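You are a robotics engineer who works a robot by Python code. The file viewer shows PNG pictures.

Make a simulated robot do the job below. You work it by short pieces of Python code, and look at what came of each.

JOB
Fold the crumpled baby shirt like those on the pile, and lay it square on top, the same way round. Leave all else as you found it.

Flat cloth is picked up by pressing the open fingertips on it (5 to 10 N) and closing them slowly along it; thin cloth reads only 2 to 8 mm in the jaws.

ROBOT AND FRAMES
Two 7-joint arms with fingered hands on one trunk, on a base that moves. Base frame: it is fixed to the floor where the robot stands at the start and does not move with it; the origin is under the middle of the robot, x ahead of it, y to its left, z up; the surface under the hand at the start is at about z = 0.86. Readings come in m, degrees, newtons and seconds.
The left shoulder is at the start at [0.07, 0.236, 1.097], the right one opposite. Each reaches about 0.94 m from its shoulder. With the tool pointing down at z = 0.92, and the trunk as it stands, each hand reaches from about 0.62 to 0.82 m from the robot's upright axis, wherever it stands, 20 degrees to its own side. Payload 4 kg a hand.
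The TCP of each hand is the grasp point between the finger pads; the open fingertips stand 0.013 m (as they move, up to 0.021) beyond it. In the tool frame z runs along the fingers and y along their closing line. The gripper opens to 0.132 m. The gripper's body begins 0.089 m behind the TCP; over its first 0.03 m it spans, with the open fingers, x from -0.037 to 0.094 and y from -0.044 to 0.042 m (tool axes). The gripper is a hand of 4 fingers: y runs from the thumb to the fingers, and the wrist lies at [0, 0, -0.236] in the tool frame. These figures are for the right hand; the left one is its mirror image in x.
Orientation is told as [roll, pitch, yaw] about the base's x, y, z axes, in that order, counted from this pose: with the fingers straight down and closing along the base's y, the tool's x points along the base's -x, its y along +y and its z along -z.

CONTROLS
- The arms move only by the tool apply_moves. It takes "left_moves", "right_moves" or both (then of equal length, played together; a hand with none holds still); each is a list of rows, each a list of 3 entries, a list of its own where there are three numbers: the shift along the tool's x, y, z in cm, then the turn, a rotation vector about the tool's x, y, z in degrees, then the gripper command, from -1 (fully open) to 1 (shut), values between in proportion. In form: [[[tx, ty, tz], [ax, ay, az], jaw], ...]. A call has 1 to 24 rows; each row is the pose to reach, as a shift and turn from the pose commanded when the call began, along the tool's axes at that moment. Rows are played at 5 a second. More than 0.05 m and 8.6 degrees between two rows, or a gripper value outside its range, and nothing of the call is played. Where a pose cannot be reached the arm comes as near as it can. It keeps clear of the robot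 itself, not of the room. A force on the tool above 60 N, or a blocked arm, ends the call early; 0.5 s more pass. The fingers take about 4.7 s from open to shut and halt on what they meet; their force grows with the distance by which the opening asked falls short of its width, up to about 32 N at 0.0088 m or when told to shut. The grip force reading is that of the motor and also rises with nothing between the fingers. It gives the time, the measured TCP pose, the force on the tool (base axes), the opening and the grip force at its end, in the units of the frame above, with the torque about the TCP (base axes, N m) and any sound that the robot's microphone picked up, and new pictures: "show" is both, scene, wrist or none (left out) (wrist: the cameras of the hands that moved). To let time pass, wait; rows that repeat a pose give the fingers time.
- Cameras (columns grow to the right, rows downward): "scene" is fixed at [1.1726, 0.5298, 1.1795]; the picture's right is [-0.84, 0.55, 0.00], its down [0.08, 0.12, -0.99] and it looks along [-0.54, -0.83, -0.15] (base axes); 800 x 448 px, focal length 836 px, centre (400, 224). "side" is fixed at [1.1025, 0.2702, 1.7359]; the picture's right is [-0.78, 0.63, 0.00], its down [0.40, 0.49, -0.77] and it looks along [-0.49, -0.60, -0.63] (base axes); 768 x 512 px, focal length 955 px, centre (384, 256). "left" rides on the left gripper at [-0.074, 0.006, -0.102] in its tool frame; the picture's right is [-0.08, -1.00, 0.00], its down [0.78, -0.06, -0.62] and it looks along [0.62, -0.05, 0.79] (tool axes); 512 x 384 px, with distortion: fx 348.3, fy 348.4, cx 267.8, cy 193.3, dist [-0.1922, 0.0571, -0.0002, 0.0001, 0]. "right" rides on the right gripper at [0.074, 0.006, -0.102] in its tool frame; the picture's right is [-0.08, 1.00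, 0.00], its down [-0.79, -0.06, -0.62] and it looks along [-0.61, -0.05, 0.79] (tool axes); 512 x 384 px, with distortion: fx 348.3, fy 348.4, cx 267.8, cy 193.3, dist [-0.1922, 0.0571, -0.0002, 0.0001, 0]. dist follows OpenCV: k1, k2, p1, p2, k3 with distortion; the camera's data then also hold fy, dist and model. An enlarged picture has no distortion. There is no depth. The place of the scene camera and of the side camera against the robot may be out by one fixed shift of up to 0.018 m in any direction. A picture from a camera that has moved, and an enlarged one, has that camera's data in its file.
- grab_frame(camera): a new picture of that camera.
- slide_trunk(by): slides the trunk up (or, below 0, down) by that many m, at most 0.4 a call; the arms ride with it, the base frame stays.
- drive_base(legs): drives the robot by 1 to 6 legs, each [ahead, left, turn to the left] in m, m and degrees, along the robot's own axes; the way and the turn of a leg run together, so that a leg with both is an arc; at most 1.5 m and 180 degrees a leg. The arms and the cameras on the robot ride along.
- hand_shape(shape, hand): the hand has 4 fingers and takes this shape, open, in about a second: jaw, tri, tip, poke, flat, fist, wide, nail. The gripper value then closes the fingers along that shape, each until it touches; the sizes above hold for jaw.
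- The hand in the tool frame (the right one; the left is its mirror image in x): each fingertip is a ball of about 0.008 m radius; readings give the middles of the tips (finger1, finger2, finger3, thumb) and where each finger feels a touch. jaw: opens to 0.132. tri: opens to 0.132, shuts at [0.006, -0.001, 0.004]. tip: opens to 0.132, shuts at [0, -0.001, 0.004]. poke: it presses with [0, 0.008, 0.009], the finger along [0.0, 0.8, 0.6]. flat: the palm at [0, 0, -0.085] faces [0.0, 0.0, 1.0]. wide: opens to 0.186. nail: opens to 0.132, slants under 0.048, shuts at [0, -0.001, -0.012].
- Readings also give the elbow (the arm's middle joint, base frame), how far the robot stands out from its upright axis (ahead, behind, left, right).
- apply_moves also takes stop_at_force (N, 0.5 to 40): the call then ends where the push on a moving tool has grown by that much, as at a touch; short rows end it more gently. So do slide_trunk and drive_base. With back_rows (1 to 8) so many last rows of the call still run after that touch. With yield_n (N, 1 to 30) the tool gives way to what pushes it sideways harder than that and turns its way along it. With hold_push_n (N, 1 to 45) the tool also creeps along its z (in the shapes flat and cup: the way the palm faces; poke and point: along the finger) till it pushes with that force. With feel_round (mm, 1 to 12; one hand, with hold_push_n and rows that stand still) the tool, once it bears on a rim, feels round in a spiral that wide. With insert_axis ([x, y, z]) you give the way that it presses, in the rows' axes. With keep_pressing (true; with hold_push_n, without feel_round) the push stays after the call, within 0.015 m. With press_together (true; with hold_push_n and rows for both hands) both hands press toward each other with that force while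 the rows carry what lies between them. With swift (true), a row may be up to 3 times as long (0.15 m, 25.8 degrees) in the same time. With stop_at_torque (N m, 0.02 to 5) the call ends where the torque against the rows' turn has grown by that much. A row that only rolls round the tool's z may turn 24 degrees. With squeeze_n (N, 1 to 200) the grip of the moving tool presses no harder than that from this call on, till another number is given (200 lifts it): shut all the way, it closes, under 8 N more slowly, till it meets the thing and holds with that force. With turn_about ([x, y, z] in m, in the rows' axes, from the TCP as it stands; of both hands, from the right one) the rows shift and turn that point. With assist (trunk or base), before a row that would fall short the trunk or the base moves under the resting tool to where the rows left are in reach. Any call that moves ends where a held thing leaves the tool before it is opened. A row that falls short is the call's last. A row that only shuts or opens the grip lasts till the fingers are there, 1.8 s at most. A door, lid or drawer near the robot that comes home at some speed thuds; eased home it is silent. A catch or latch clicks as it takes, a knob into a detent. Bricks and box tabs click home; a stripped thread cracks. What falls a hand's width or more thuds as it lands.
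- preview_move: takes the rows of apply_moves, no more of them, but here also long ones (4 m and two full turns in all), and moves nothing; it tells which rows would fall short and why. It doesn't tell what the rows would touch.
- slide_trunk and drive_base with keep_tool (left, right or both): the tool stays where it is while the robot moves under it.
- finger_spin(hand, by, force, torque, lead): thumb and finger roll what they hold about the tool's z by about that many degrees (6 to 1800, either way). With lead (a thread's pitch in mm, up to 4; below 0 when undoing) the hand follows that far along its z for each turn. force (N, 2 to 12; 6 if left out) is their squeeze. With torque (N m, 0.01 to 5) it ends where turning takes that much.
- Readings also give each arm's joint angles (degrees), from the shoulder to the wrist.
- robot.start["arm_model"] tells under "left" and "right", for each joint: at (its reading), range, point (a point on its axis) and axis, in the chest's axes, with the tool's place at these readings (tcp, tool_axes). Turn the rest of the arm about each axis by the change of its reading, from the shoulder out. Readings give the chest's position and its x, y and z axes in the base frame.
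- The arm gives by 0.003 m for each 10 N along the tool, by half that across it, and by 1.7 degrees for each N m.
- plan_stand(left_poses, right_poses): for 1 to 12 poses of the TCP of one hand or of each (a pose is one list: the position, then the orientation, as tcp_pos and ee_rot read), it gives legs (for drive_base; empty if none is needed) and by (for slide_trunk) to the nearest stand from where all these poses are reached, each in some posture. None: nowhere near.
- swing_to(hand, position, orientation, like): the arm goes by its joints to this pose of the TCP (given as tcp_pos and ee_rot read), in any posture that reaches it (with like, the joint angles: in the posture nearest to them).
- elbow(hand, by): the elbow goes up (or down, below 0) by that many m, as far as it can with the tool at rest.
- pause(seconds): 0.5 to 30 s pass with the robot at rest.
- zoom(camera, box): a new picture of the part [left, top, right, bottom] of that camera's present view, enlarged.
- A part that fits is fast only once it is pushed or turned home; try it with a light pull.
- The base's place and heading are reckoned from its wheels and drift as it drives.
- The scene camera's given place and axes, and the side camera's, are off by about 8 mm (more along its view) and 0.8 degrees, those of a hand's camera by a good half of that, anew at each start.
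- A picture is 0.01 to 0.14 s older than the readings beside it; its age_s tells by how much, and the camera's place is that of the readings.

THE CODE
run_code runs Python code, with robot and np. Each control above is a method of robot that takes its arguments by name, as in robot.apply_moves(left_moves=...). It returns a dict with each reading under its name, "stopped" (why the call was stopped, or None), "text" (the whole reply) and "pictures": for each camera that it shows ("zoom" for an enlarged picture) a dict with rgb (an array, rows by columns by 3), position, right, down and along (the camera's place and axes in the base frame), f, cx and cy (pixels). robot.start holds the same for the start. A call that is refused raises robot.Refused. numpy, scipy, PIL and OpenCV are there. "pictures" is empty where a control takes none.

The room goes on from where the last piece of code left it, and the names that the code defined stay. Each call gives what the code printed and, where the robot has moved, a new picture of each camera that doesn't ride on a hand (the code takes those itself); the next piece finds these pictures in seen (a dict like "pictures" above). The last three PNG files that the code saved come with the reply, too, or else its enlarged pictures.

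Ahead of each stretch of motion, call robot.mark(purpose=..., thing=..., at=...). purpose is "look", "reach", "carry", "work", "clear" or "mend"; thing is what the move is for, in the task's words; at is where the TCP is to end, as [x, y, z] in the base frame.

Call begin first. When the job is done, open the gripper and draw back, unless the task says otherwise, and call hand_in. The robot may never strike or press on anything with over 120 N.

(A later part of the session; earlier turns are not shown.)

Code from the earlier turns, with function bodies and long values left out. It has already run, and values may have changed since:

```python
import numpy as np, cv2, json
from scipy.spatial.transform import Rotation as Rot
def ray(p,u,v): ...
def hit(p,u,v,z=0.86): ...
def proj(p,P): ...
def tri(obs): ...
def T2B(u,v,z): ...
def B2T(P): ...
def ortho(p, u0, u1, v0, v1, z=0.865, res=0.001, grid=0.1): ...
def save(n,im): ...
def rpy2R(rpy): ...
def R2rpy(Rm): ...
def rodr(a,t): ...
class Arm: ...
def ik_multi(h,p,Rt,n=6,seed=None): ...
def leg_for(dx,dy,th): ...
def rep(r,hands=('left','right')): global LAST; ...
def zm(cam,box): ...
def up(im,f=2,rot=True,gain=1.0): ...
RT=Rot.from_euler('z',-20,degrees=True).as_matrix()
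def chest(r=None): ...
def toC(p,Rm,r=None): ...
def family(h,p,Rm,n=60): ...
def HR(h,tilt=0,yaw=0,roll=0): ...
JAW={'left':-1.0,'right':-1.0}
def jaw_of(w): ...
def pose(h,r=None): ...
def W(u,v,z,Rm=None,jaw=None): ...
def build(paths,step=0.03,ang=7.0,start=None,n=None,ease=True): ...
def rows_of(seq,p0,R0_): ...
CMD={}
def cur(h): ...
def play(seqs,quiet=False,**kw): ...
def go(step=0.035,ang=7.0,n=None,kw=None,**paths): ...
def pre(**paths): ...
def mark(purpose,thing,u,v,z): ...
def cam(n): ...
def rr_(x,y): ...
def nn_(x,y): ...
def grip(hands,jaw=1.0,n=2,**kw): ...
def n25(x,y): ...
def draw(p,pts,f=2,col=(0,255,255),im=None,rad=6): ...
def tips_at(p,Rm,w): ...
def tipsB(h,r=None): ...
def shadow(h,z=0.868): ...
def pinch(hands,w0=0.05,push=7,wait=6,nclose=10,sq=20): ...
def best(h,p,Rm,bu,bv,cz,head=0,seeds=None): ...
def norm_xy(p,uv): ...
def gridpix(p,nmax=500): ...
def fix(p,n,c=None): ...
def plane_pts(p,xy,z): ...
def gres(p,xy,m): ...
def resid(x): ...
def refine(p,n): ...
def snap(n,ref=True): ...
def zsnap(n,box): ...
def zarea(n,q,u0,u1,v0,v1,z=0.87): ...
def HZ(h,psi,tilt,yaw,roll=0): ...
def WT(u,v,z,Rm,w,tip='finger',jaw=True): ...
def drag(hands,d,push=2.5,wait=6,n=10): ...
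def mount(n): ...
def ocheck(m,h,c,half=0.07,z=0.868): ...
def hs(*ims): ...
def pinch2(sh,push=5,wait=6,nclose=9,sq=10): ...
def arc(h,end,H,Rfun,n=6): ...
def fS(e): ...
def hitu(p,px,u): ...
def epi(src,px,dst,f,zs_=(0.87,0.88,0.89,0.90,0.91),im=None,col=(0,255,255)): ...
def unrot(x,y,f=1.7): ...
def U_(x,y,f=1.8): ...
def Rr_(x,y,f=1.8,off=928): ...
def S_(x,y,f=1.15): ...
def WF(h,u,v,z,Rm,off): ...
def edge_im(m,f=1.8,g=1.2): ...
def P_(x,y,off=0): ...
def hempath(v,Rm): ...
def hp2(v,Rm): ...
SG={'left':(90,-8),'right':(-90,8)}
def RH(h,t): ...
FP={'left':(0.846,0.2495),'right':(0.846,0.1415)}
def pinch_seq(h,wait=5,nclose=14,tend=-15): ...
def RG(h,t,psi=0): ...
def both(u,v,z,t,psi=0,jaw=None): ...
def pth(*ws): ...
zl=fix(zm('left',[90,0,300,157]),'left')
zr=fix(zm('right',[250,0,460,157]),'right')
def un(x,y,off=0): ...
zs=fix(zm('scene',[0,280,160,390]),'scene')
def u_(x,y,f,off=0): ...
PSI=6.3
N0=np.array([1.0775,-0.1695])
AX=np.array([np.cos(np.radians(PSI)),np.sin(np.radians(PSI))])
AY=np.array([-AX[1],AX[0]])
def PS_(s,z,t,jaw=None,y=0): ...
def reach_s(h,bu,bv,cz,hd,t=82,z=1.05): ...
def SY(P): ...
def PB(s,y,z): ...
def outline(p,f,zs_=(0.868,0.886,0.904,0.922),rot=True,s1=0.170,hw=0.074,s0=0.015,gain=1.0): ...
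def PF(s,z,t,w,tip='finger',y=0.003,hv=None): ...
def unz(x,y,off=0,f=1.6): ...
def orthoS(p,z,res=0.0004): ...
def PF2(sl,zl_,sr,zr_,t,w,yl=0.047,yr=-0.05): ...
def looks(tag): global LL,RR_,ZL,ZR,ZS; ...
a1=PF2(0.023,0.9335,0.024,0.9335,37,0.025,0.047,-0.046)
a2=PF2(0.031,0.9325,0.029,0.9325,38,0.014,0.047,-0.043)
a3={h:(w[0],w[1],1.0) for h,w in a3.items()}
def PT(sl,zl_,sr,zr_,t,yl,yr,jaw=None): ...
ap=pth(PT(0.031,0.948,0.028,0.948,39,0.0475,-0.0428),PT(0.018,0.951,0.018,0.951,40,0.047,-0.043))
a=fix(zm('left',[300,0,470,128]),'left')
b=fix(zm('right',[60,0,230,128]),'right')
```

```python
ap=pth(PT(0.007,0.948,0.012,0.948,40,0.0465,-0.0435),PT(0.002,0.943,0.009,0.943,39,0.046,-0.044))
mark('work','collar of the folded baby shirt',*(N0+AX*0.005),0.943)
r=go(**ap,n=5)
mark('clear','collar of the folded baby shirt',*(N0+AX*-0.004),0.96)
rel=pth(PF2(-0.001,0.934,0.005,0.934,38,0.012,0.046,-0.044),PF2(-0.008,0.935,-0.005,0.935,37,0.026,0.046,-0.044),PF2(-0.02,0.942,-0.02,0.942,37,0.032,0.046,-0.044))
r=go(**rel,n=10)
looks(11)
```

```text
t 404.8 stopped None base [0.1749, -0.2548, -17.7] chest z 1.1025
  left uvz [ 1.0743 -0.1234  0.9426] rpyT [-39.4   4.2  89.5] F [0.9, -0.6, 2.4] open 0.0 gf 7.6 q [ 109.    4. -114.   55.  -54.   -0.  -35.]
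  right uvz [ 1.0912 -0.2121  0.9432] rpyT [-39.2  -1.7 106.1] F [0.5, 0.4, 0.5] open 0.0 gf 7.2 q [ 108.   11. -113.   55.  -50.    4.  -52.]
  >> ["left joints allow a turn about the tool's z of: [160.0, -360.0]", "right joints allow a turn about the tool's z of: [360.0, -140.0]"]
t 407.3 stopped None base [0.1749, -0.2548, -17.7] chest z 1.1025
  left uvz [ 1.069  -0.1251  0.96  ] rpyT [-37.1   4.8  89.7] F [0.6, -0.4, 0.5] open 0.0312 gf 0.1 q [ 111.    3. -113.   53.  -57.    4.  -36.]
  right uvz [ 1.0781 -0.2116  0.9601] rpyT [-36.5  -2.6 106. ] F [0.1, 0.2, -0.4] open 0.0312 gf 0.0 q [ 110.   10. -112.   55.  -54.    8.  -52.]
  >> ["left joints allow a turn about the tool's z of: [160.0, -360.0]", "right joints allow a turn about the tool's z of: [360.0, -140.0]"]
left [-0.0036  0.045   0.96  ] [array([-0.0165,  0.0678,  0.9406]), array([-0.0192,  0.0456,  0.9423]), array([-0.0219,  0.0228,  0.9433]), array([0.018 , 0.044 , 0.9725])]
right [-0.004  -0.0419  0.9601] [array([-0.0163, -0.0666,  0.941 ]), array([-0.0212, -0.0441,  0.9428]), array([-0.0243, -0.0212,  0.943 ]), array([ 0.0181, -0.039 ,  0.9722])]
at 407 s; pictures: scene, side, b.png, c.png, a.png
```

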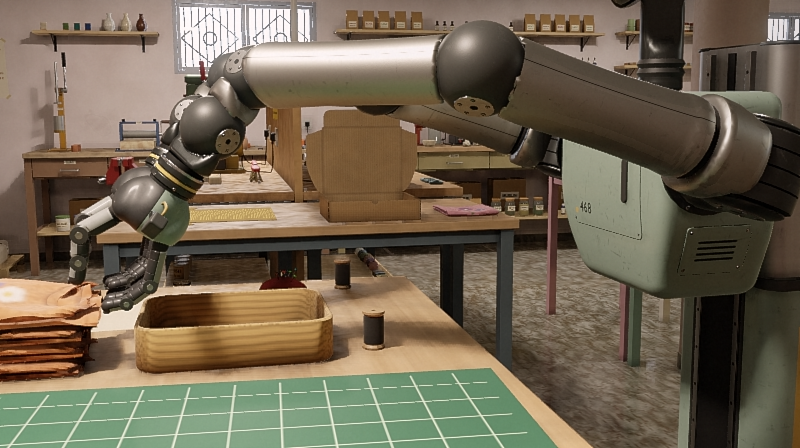

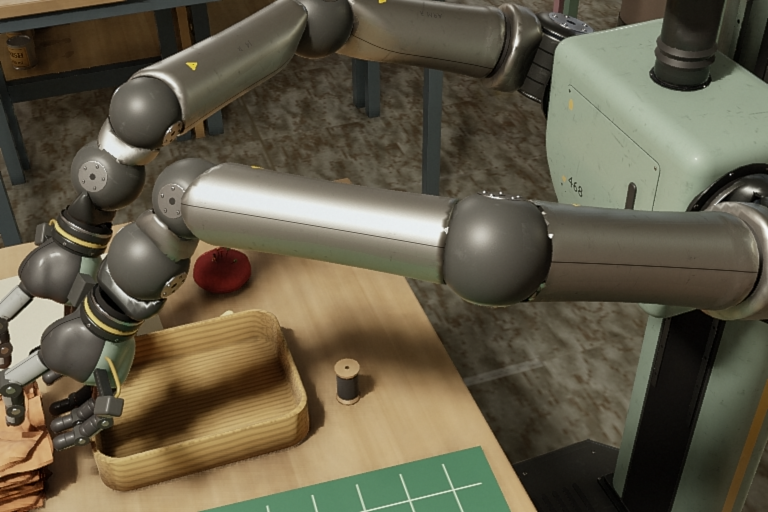

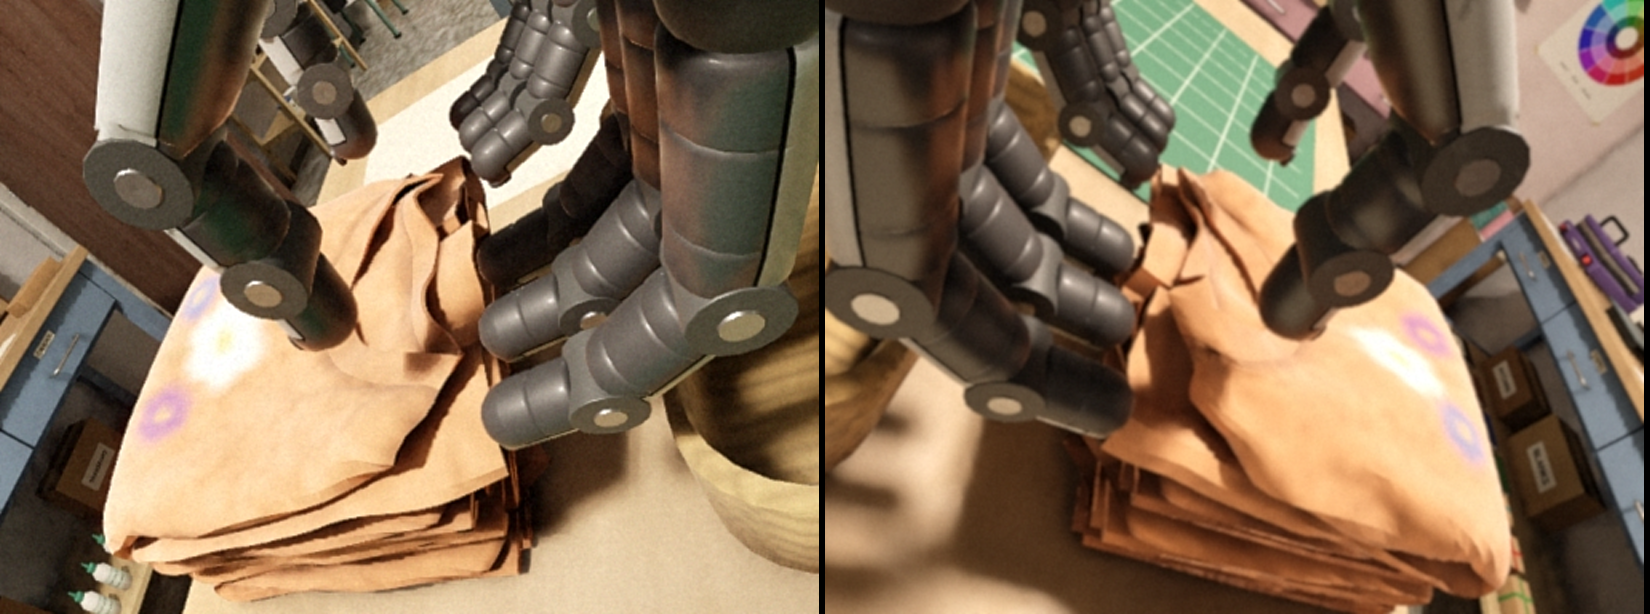

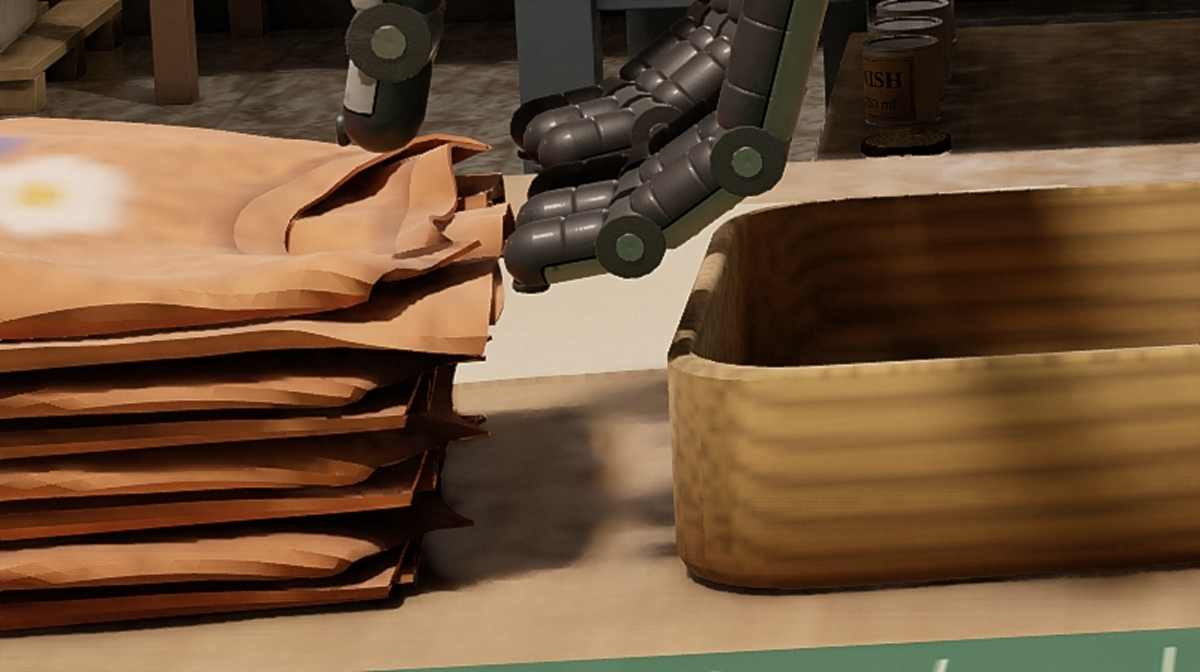

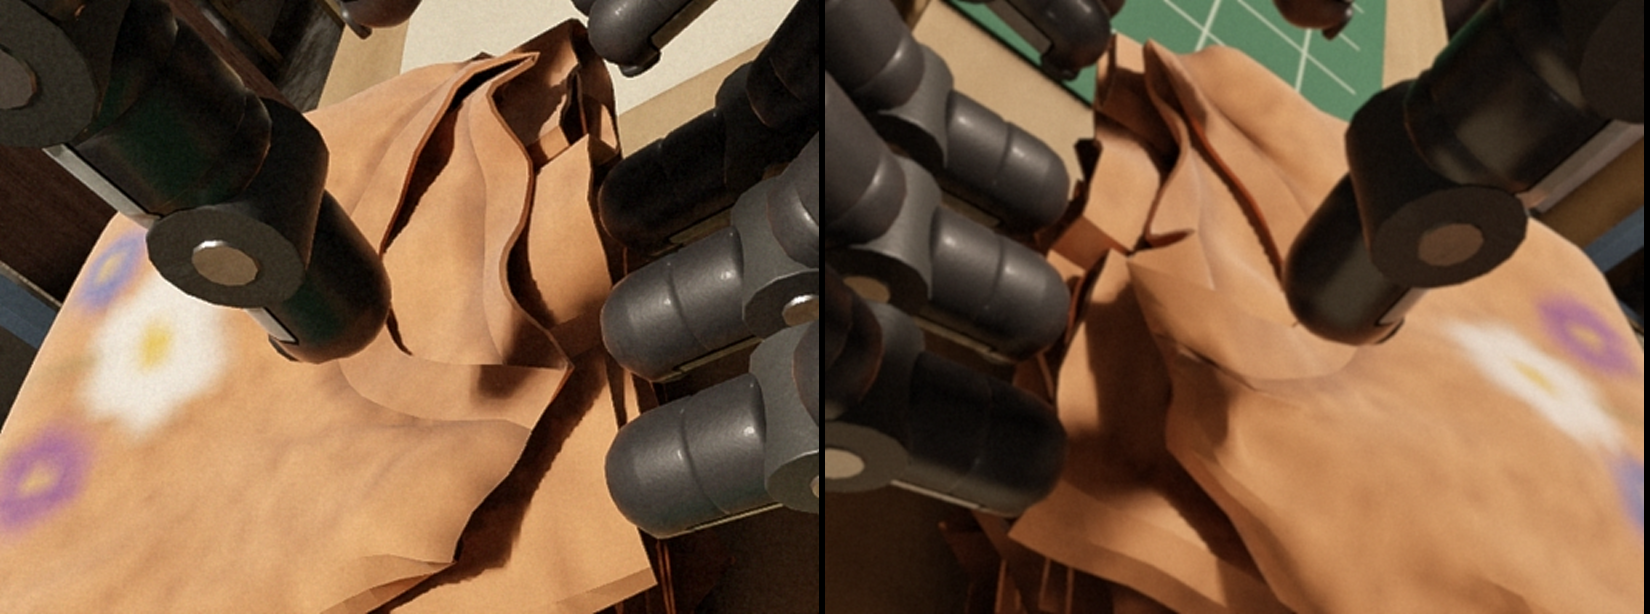

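```python
for nm,obs in (('white',[(ZL,*unz(155,345)),(ZR,*unz(1530,373,825)),(ZS,*u_(40,195,1.5))]),('purple',[(ZL,*unz(40,478)),(ZR,*unz(1590,337,825))]),('blue',[(LL,*un(202,294)),(RR_,*un(1463,430,825))]),
    ('NL',[(ZL,*unz(573,368)),(ZS,*u_(478,242,1.5)),(ZR,*unz(1148,42,825))]),('NR',[(ZL,*unz(538,55)),(ZS,*u_(492,147,1.5)),(ZR,*unz(1128,258,825))]),('L hem corner',[(ZL,*unz(657,583)),(ZS,*u_(484,356,1.5))])):
    X,e=tri(obs);print(nm,SY(X),np.round(e,4))
def PP(s,z,t,w,hv=0.043,y=0.0):
    out={}
    for h,sg in (('left',1),('right',-1)):
        c=N0+AX*s+AY*(y+sg*hv);out[h]=WT(c[0],c[1],z,RG(h,t,PSI),w,'finger')
    return out
for s,t,w in ((0.16,80,0.11),(0.165,84,0.12),(0.155,76,0.10)):
    print(s,t,w);pre(**pth(PP(-0.02,0.975,45,0.05),PP(0.06,0.985,68,0.09),PP(s,0.975,t,w),PP(s,0.935,t,w)))
a=fix(zm('left',[300,0,470,128]),'left');b=fix(zm('right',[60,0,230,128]),'right')
save('a.png',hs(outline(a,1.6,hw=0.068),outline(b,1.6,hw=0.068)))
```

```text
white [ 0.0967 -0.0004  0.9479] [0.0022 0.0015 0.0024]
purple [0.1215 0.0242 0.9497] [0.0015 0.0015]
blue [ 0.1127 -0.0313  0.9566] [0.0013 0.0013]
NL [-0.003   0.0463  0.9396] [0.002  0.0018 0.0015]
NR [-0.0046 -0.0285  0.9471] [0.0014 0.0012 0.0008]
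L hem corner [-0.0027  0.068   0.9155] [0.0004 0.0004]
0.16 80 0.11
preview: left hand would fall short: row 4 (row 4: the arm is stretched; short by 0.01 m and 0.0 degrees; the last pose is in reach with the trunk moved by -0.05 m; with assist the robot looks for a place from which the rows are in reach)
right hand would fall short: row 4 (row 4: joint 3 at its end (1 is at the shoulder); short by 0.02 m and 0.0 degrees; the last pose is in reach with the trunk moved by -0.05 m; with assist the robot looks for a place from which the rows are in reach)
left fingertips at the last pose, as now bent (base frame): [[1.135, -0.506, 0.976], [1.126, -0.527, 0.976], [1.118, -0.548, 0.974], [1.132, -0.53, 1.023]]
right fingertips at the last pose, as now bent (base frame): [[1.105, -0.627, 0.976], [1.107, -0.605, 0.973], [1.109, -0.582, 0.971], [1.115, -0.601, 1.022]]
0.165 84 0.12
preview: left hand would fall short: row 4 (row 4: the arm is stretched; short by 0.01 m and 0.0 degrees; the last pose is in reach with the trunk moved by -0.05 m; with assist the robot looks for a place from which the rows are in reach)
right hand would fall short: row 4 (row 4: the arm is stretched; short by 0.011 m and 0.0 degrees; the last pose is in reach with the trunk moved by -0.05 m; with assist the robot looks for a place from which the rows are in reach)
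left fingertips at the last pose, as now bent (base frame): [[1.138, -0.507, 0.982], [1.129, -0.528, 0.981], [1.12, -0.549, 0.98], [1.132, -0.53, 1.029]]
right fingertips at the last pose, as now bent (base frame): [[1.107, -0.628, 0.981], [1.109, -0.605, 0.979], [1.112, -0.582, 0.977], [1.115, -0.6, 1.027]]
0.155 76 0.1
preview: left hand would fall short: row 4 (row 4: the arm is stretched; short by 0.03 m and 0.0 degrees; no clear posture reaches the last pose from here; it does with the base 0.1 m ahead and 0.0 to the left; with assist the robot looks for a place from which the rows are in reach)
right hand would fall short: row 3, 4 (row 3: the arm is stretched; short by 0.004 m and 0.0 degrees; no clear posture reaches the last pose from here; it does with the base 0.1 m ahead and 0.0 to the left; with assist the robot looks for a place from which the rows are in reach)
left fingertips at the last pose, as now bent (base frame): [[1.132, -0.505, 0.97], [1.123, -0.526, 0.97], [1.114, -0.547, 0.969], [1.132, -0.53, 1.017]]
right fingertips at the last pose, as now bent (base frame): [[1.101, -0.627, 0.97], [1.103, -0.604, 0.968], [1.105, -0.581, 0.966], [1.115, -0.602, 1.016]]
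at 407 s; pictures: scene, side, a.png
```

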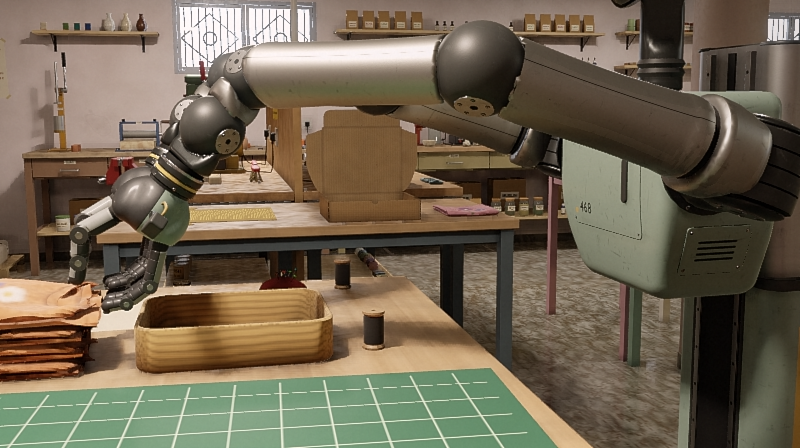

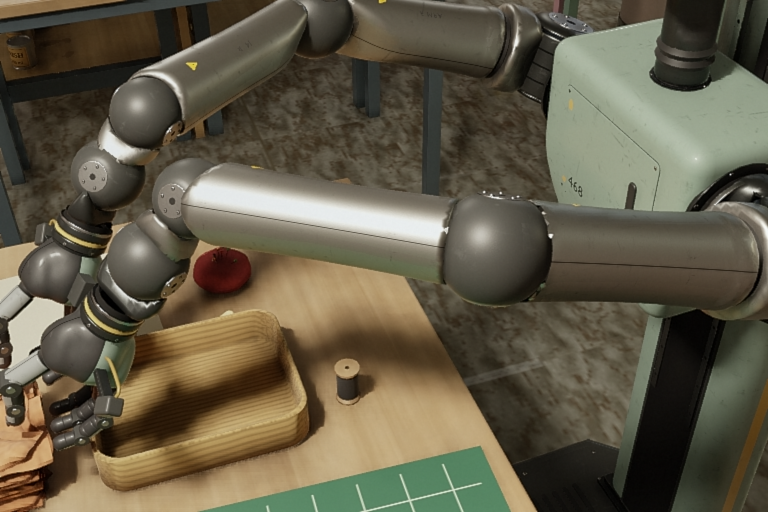

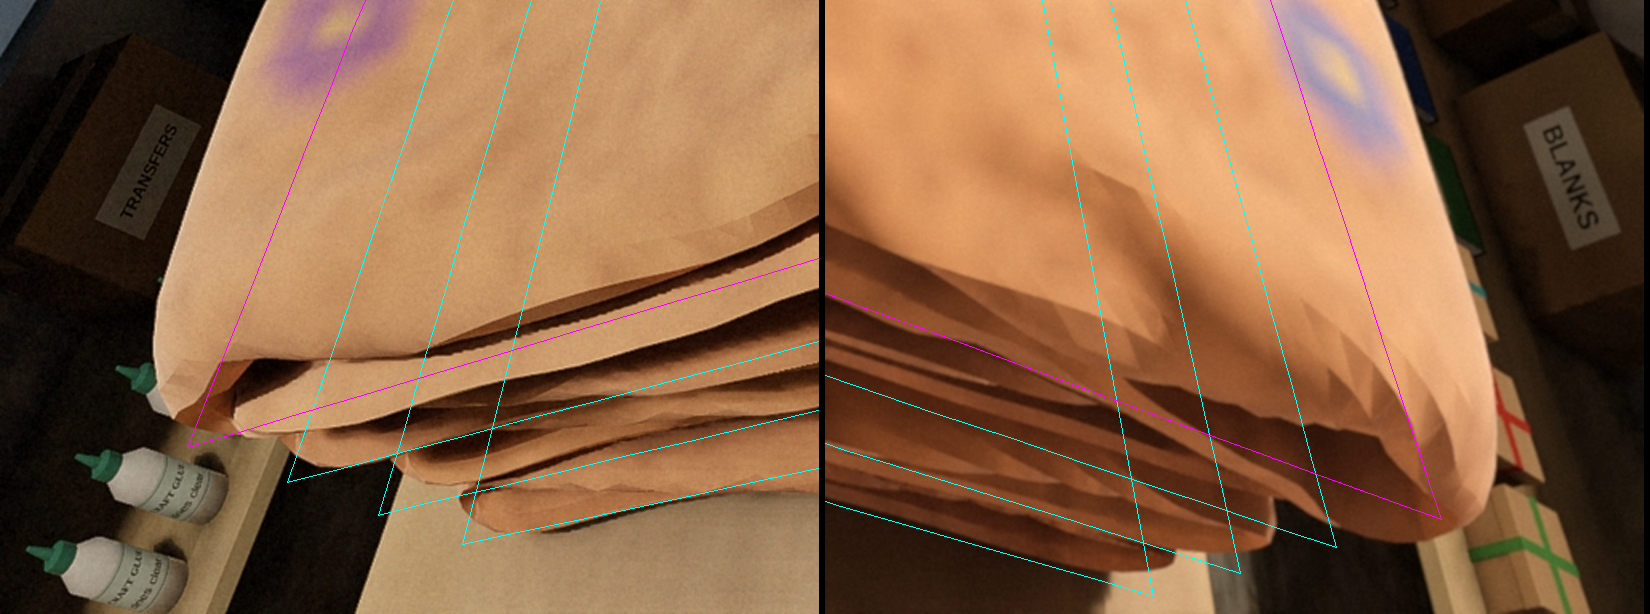

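```python
def RP(h,t):
    A=RT@Rot.from_euler('z',PSI,degrees=True).as_matrix()@Rot.from_euler('y',-t,degrees=True).as_matrix()@RT.T
    return A@HR(h,0,*SG[h])
def PP(s,z,t,w,hv=0.041,y=-0.002):
    out={}
    for h,sg in (('left',1),('right',-1)):
        c=N0+AX*s+AY*(y+sg*hv);out[h]=WT(c[0],c[1],z,RP(h,t),w,'finger')
    return out
way=pth(PP(-0.012,0.972,46,0.05,0.044),PP(0.06,0.984,68,0.09),PP(0.135,0.98,82,0.12),PP(0.15,0.968,84,0.12))
down=pth(PP(0.15,0.927,84,0.12))
pre(**{h:way[h]+down[h] for h in way})
mark('reach','folded baby shirt (fold end)',*(N0+AX*0.152),1.036)
r=go(**way,n=18)
looks(12)
```

```text
preview: every row is in reach
left fingertips at the last pose, as now bent (base frame): [[1.123, -0.505, 0.973], [1.114, -0.527, 0.973], [1.105, -0.548, 0.972], [1.117, -0.527, 1.021]]
right fingertips at the last pose, as now bent (base frame): [[1.091, -0.629, 0.971], [1.094, -0.606, 0.971], [1.096, -0.583, 0.971], [1.098, -0.607, 1.02]]
t 411.3 stopped None base [0.1749, -0.2548, -17.7] chest z 1.103
  left uvz [ 1.2248 -0.1134  1.0363] rpyT [-84.1   1.1  88.1] F [1.1, 1.0, 1.4] open 0.1152 gf 0.0 q [  98.   -3. -126.   34.  -11.  -24.  -47.]
  right uvz [ 1.2344 -0.1967  1.0361] rpyT [-84.1  -0.6 104.3] F [-0.2, -0.2, -0.5] open 0.1146 gf 0.2 q [  95.    5. -117.   36.   -2.  -16.  -62.]
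  >> ["left joints allow a turn about the tool's z of: [140.0, -300.0]", "right joints allow a turn about the tool's z of: [320.0, -140.0]"]
left [0.1525 0.0396 1.0363] [array([0.1549, 0.0603, 0.9675]), array([0.1515, 0.038 , 0.968 ]), array([0.1474, 0.0157, 0.9694]), array([0.1643, 0.0393, 1.1044])]
right [ 0.153  -0.0442  1.0361] [array([ 0.1542, -0.0662,  0.9673]), array([ 0.1513, -0.0437,  0.9684]), array([ 0.1483, -0.0219,  0.9678]), array([ 0.1643, -0.0432,  1.1034])]
at 411 s; pictures: scene, side, b.png, c.png, a.png
```

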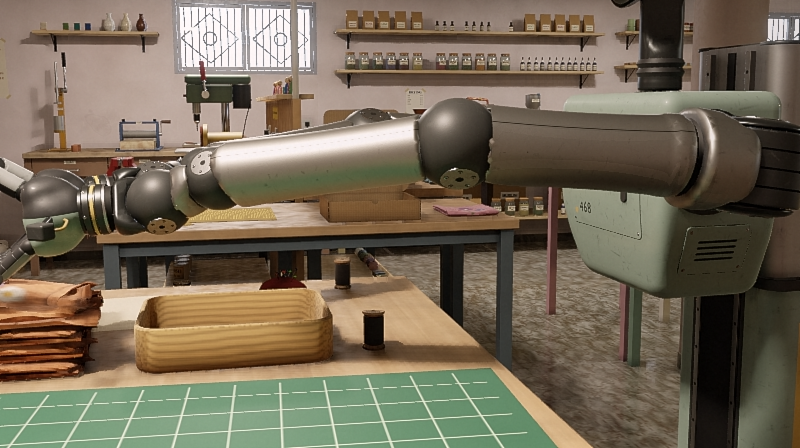

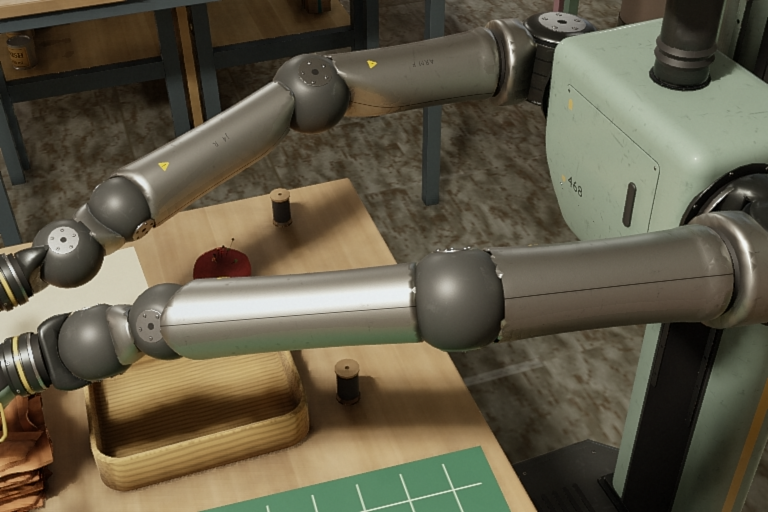

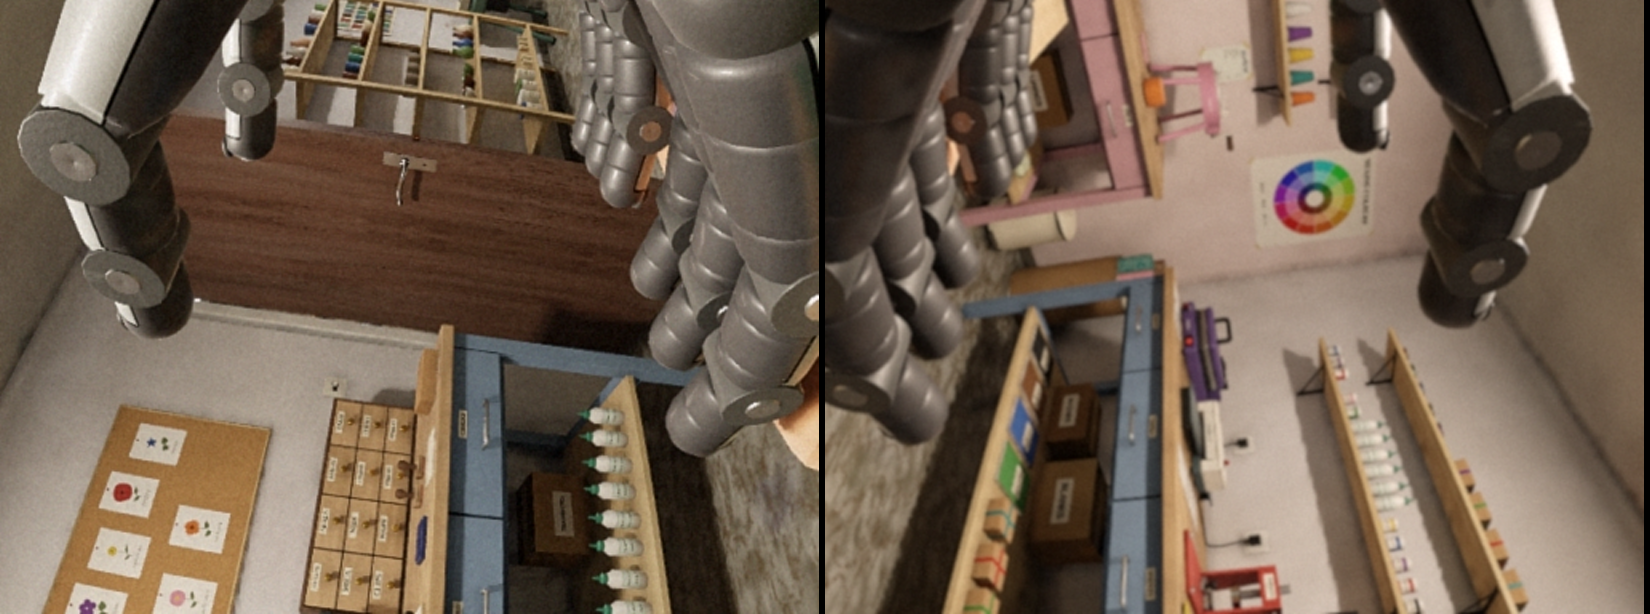

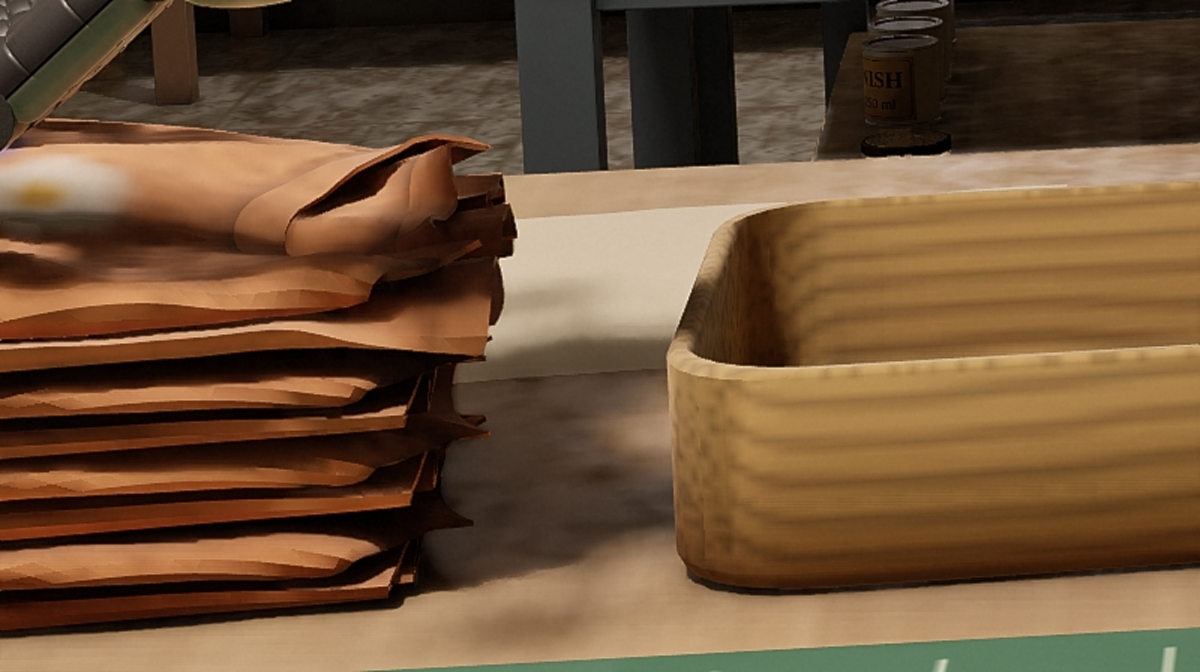

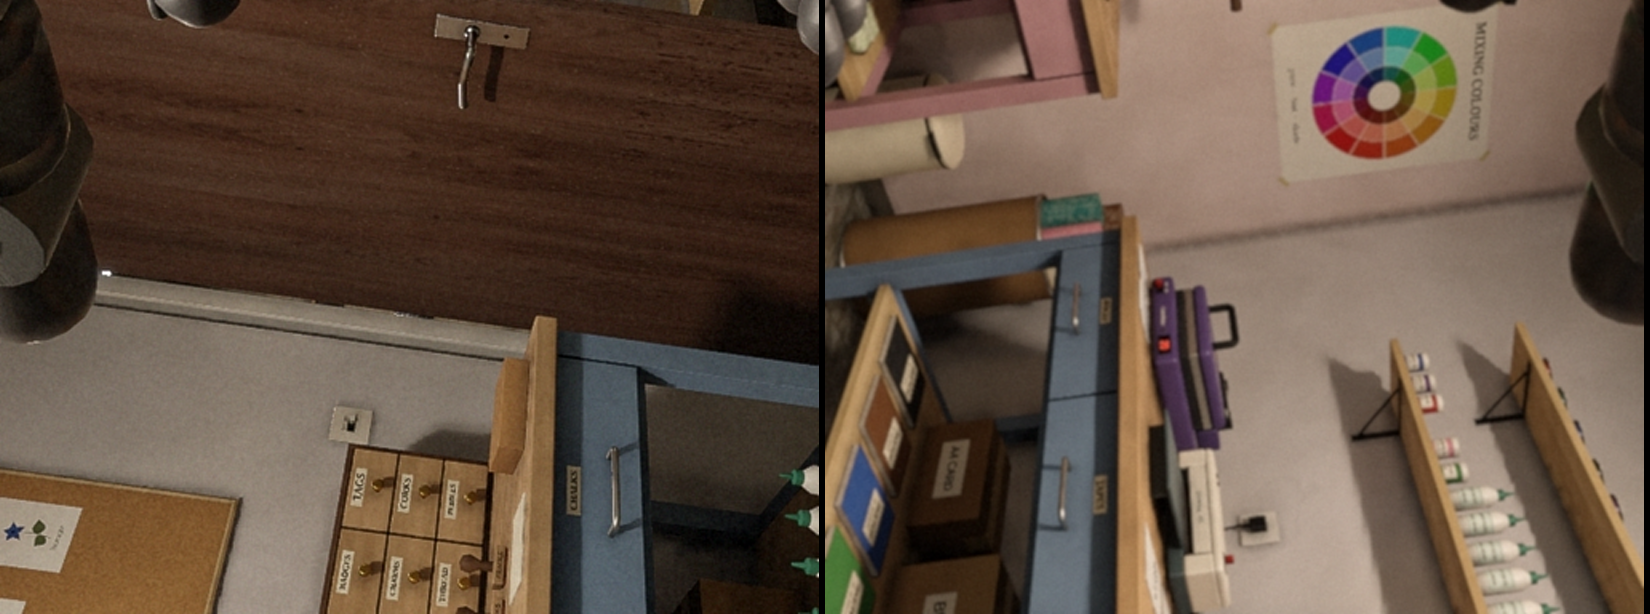

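```python
mark('work','folded baby shirt (pat flat)',*(N0+AX*0.152),0.997)
r=go(**pth(PP(0.15,0.929,84,0.12)),n=6,kw=dict(stop_at_force=5))
for h in FP: print(h,SY(pose(h)[0]),[SY(t) for t in tipsB(h)])
save('c.png',up(zm('scene',[0,235,170,390])['rgb'],1.5,False))
```

```text
t 413.7 stopped stopped in row 6 (left hand): the force on the tool changed by as much as was asked; the commanded pose now lies on the row's line, as far along as the tool got base [0.1749, -0.2548, -17.7] chest z 1.1027
  left uvz [ 1.2239 -0.113   1.0046] rpyT [-84.3   0.8  88.7] F [0.9, 0.5, 5.6] open 0.1194 gf 0.1 q [  94.   -3. -124.   31.   -8.  -26.  -52.]
  right uvz [ 1.2331 -0.1954  1.0055] rpyT [-84.2  -0.7 104.3] F [0.0, 0.5, 3.1] open 0.1185 gf 0.2 q [  92.    4. -118.   34.    1.  -16.  -63.]
  >> ["left joints allow a turn about the tool's z of: [140.0, -300.0]", "right joints allow a turn about the tool's z of: [330.0, -140.0]", "stopped in row 6 (left hand): the force on the tool changed by as much as was asked; the commanded pose now lies on the row's line, as far along as the tool got"]
left [0.1517 0.0401 1.0046] [array([0.1539, 0.0621, 0.9371]), array([0.1511, 0.0394, 0.9369]), array([0.1466, 0.0171, 0.9384]), array([0.1624, 0.0393, 1.0742])]
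right [ 0.1518 -0.0429  1.0055] [array([ 0.1537, -0.065 ,  0.9377]), array([ 0.1499, -0.0417,  0.9389]), array([ 0.147 , -0.0199,  0.9388]), array([ 0.1627, -0.0427,  1.0748])]
at 414 s; pictures: scene, side, c.png
```

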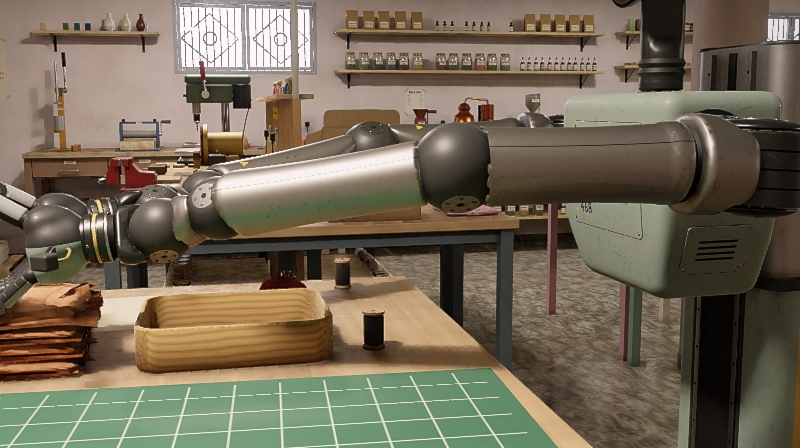

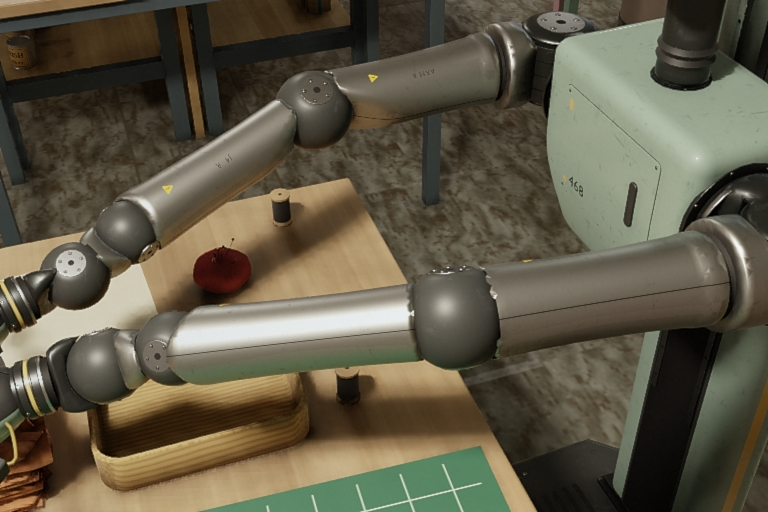

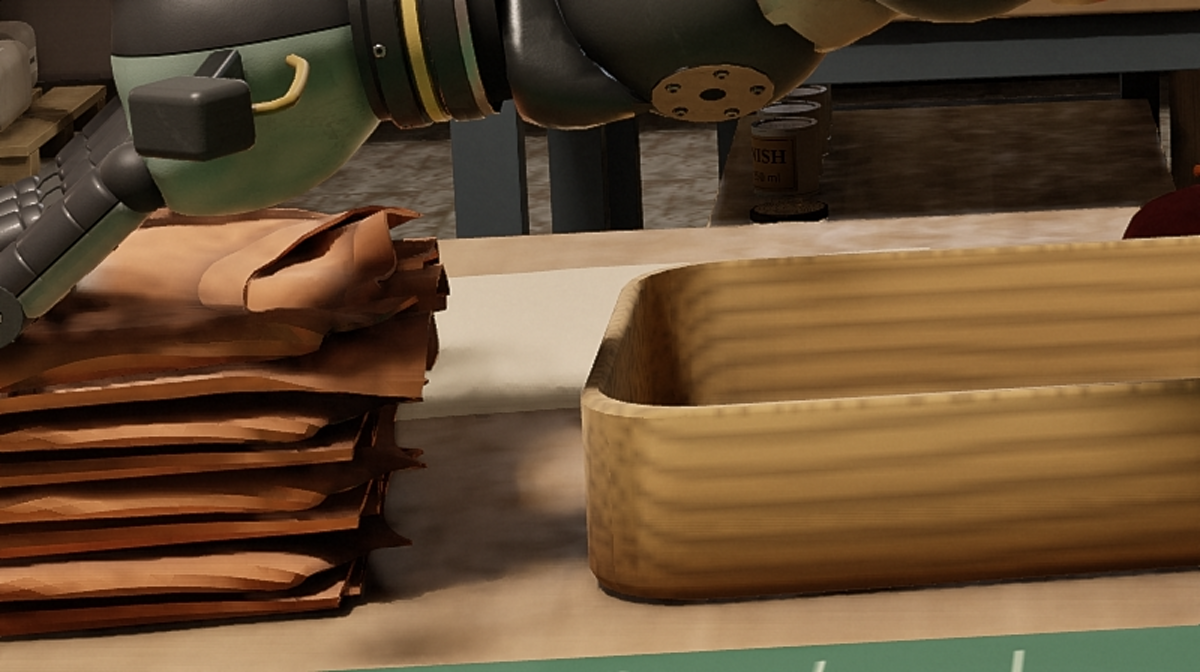

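```python
for h in FP: JAW[h]=jaw_of(0.12)
CMD.clear()
mark('reach','folded baby shirt (collar end)',*(N0+AX*0.056),1.033)
way=pth(PP(0.149,0.962,84,0.12),PP(0.125,0.974,84,0.12),PP(0.075,0.974,84,0.12),PP(0.054,0.964,84,0.12))
pre(**way)
r=go(**way,n=9)
mark('work','folded baby shirt (pat flat)',*(N0+AX*0.056),1.0)
r=go(**pth(PP(0.054,0.928,84,0.12)),n=6,kw=dict(stop_at_force=4))
for h in FP: print(h,SY(pose(h)[0]),[SY(t) for t in tipsB(h)])
save('c.png',up(zm('scene',[0,235,170,390])['rgb'],1.5,False))
```

```text
preview: every row is in reach
left fingertips at the last pose, as now bent (base frame): [[1.025, -0.481, 0.963], [1.017, -0.503, 0.964], [1.008, -0.524, 0.963], [1.03, -0.505, 1.1]]
right fingertips at the last pose, as now bent (base frame): [[0.993, -0.605, 0.962], [0.996, -0.582, 0.963], [0.998, -0.559, 0.964], [1.009, -0.586, 1.099]]
t 416.8 stopped None base [0.1749, -0.2548, -17.7] chest z 1.1027
  left uvz [ 1.129  -0.123   1.0307] rpyT [-84.2   0.8  88.2] F [1.1, 1.0, 1.4] open 0.1206 gf 0.2 q [ 106.   12. -120.   73.  -16.  -47.  -47.]
  right uvz [ 1.1377 -0.2072  1.03  ] rpyT [-84.1  -1.  104.2] F [0.1, 0.1, -0.1] open 0.1206 gf 0.1 q [ 103.   23. -118.   76.   -2.  -37.  -63.]
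  >> ["left joints allow a turn about the tool's z of: [160.0, -280.0]", "right joints allow a turn about the tool's z of: [290.0, -140.0]"]
t 419.1 stopped stopped in row 6 (left hand): the force on the tool changed by as much as was asked; the commanded pose now lies on the row's line, as far along as the tool got base [0.1749, -0.2548, -17.7] chest z 1.1018
  left uvz [ 1.128  -0.1243  1.0024] rpyT [-83.6   0.7  88.3] F [1.0, 1.4, 4.6] open 0.1197 gf 0.1 q [ 104.   11. -122.   72.  -14.  -48.  -46.]
  right uvz [ 1.1374 -0.2063  1.0024] rpyT [-84.1  -1.1 104.2] F [-0.5, 0.1, 2.5] open 0.1197 gf 0.0 q [ 100.   22. -119.   75.    2.  -37.  -64.]
  >> ["left joints allow a turn about the tool's z of: [160.0, -280.0]", "right joints allow a turn about the tool's z of: [300.0, -140.0]", "stopped in row 6 (left hand): the force on the tool changed by as much as was asked; the commanded pose now lies on the row's line, as far along as the tool got"]
left [0.0552 0.0394 1.0024] [array([0.0572, 0.0619, 0.935 ]), array([0.0528, 0.0387, 0.9348]), array([0.0491, 0.0158, 0.9357]), array([0.0668, 0.0383, 1.0718])]
right [ 0.0555 -0.0432  1.0024] [array([ 0.0563, -0.0654,  0.9349]), array([ 0.0546, -0.0422,  0.9363]), array([ 0.0497, -0.0192,  0.9362]), array([ 0.0672, -0.0427,  1.0709])]
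at 419 s; pictures: scene, side, c.png
```

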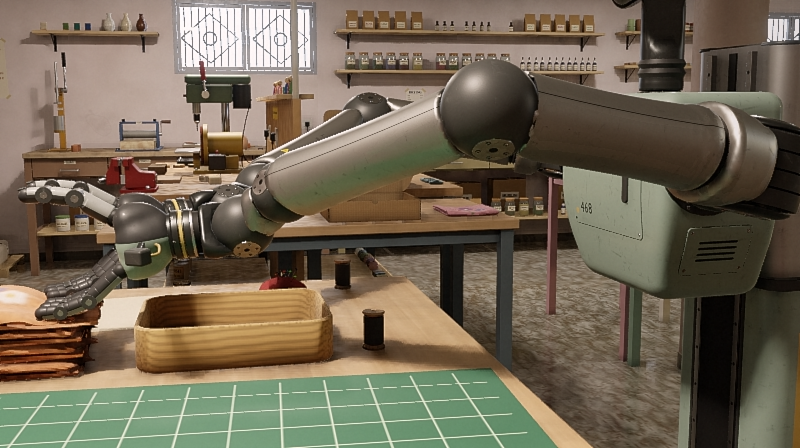

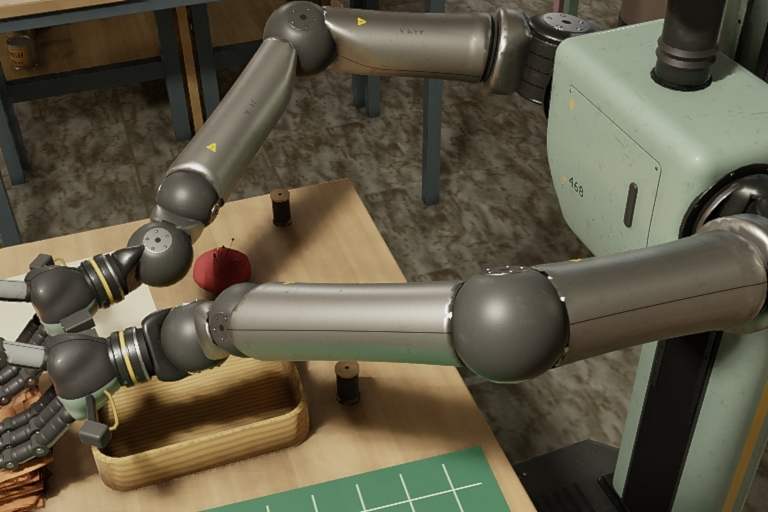

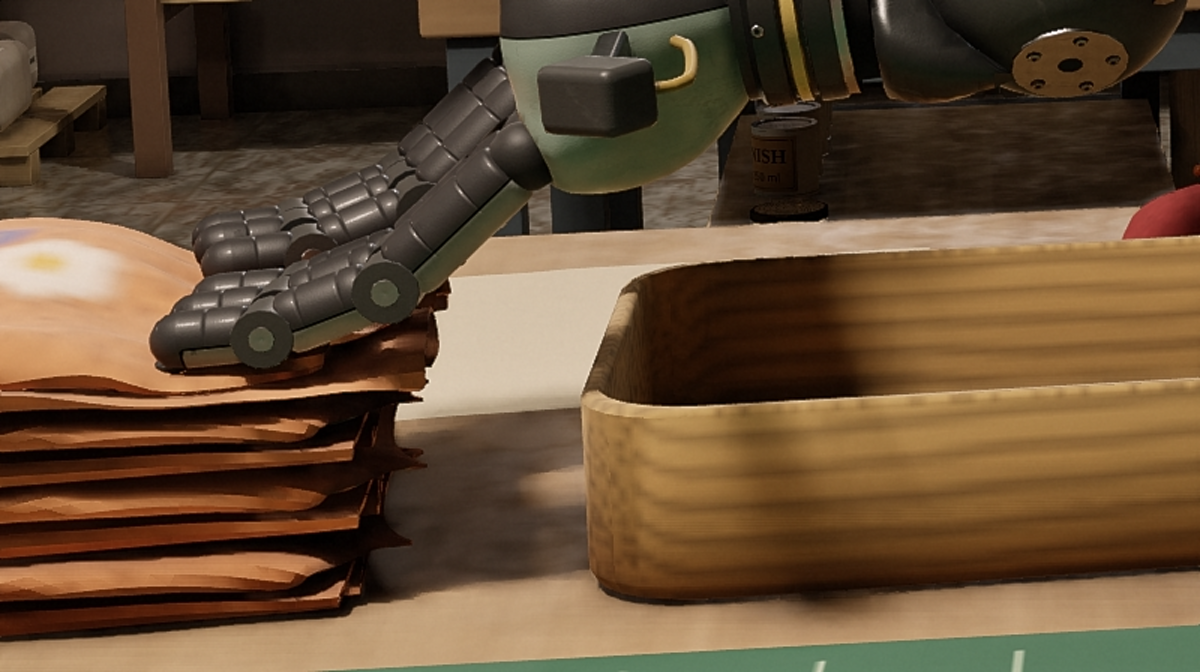

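```python
for h in FP: JAW[h]=jaw_of(0.12)
CMD.clear()
def PH(s,z,t,hv,jaw=None):
    out={}
    for h,sg in (('left',1),('right',-1)):
        c=N0+AX*s+AY*(sg*hv);out[h]=W(c[0],c[1],z,RP(h,t),jaw)
    return out
way=pth(PP(0.053,0.966,83,0.12),PH(0.03,1.07,62,0.06,-1.0),PH(-0.02,1.10,38,0.085,-1.0))
pre(**way)
mark('clear','folded baby shirt on the pile',*(N0+AX*-0.02),1.10)
r=go(**way,n=12)
LL=mount('left');RR_=mount('right')
save('b.png',hs(up(LL['rgb'],1.6),up(RR_['rgb'],1.6)))
ZS=fix(zm('scene',[0,255,150,390]),'scene');ZD=fix(zm('side',[0,370,140,512]),'side');save('c.png',hs(ZS['rgb'],ZD['rgb']))
def zbox(n,q):
    c=proj(q,[PB(s,y,z) for s in(-0.02,0.2) for y in(-0.09,0.09) for z in (0.87,0.95)]);H,Wd=q['rgb'].shape[:2]
    return fix(zm(n,[max(0,c[:,0].min()),max(0,c[:,1].min()),min(Wd,c[:,0].max()),min(H,c[:,1].max())]),n)
ZL=zbox('left',LL);ZR=zbox('right',RR_)
save('a.png',hs(up(ZL['rgb'],1.6),up(ZR['rgb'],1.6)))
```

```text
preview: every row is in reach
left fingertips at the last pose, as now bent (base frame): [[0.915, -0.408, 1.05], [0.908, -0.43, 1.052], [0.9, -0.451, 1.056], [1.012, -0.454, 1.138]]
right fingertips at the last pose, as now bent (base frame): [[0.863, -0.616, 1.052], [0.868, -0.594, 1.054], [0.87, -0.571, 1.057], [0.971, -0.619, 1.138]]
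t 422.6 stopped None base [0.1749, -0.2548, -17.7] chest z 1.1017
  left uvz [ 1.0487 -0.086   1.0986] rpyT [-38.5   6.7  91.2] F [0.7, -0.6, 0.6] open 0.1317 gf 0.0 q [117.   8. -97.  49. -72.   1. -45.]
  right uvz [ 1.0671 -0.2566  1.0995] rpyT [-38.1  -6.1 101.5] F [0.2, 0.1, -0.5] open 0.1308 gf 0.1 q [ 119.   13. -102.   49.  -67.   11.  -56.]
  >> ["left joints allow a turn about the tool's z of: [160.0, -230.0]", "right joints allow a turn about the tool's z of: [250.0, -150.0]"]
at 423 s; pictures: scene, side, b.png, c.png, a.png
```

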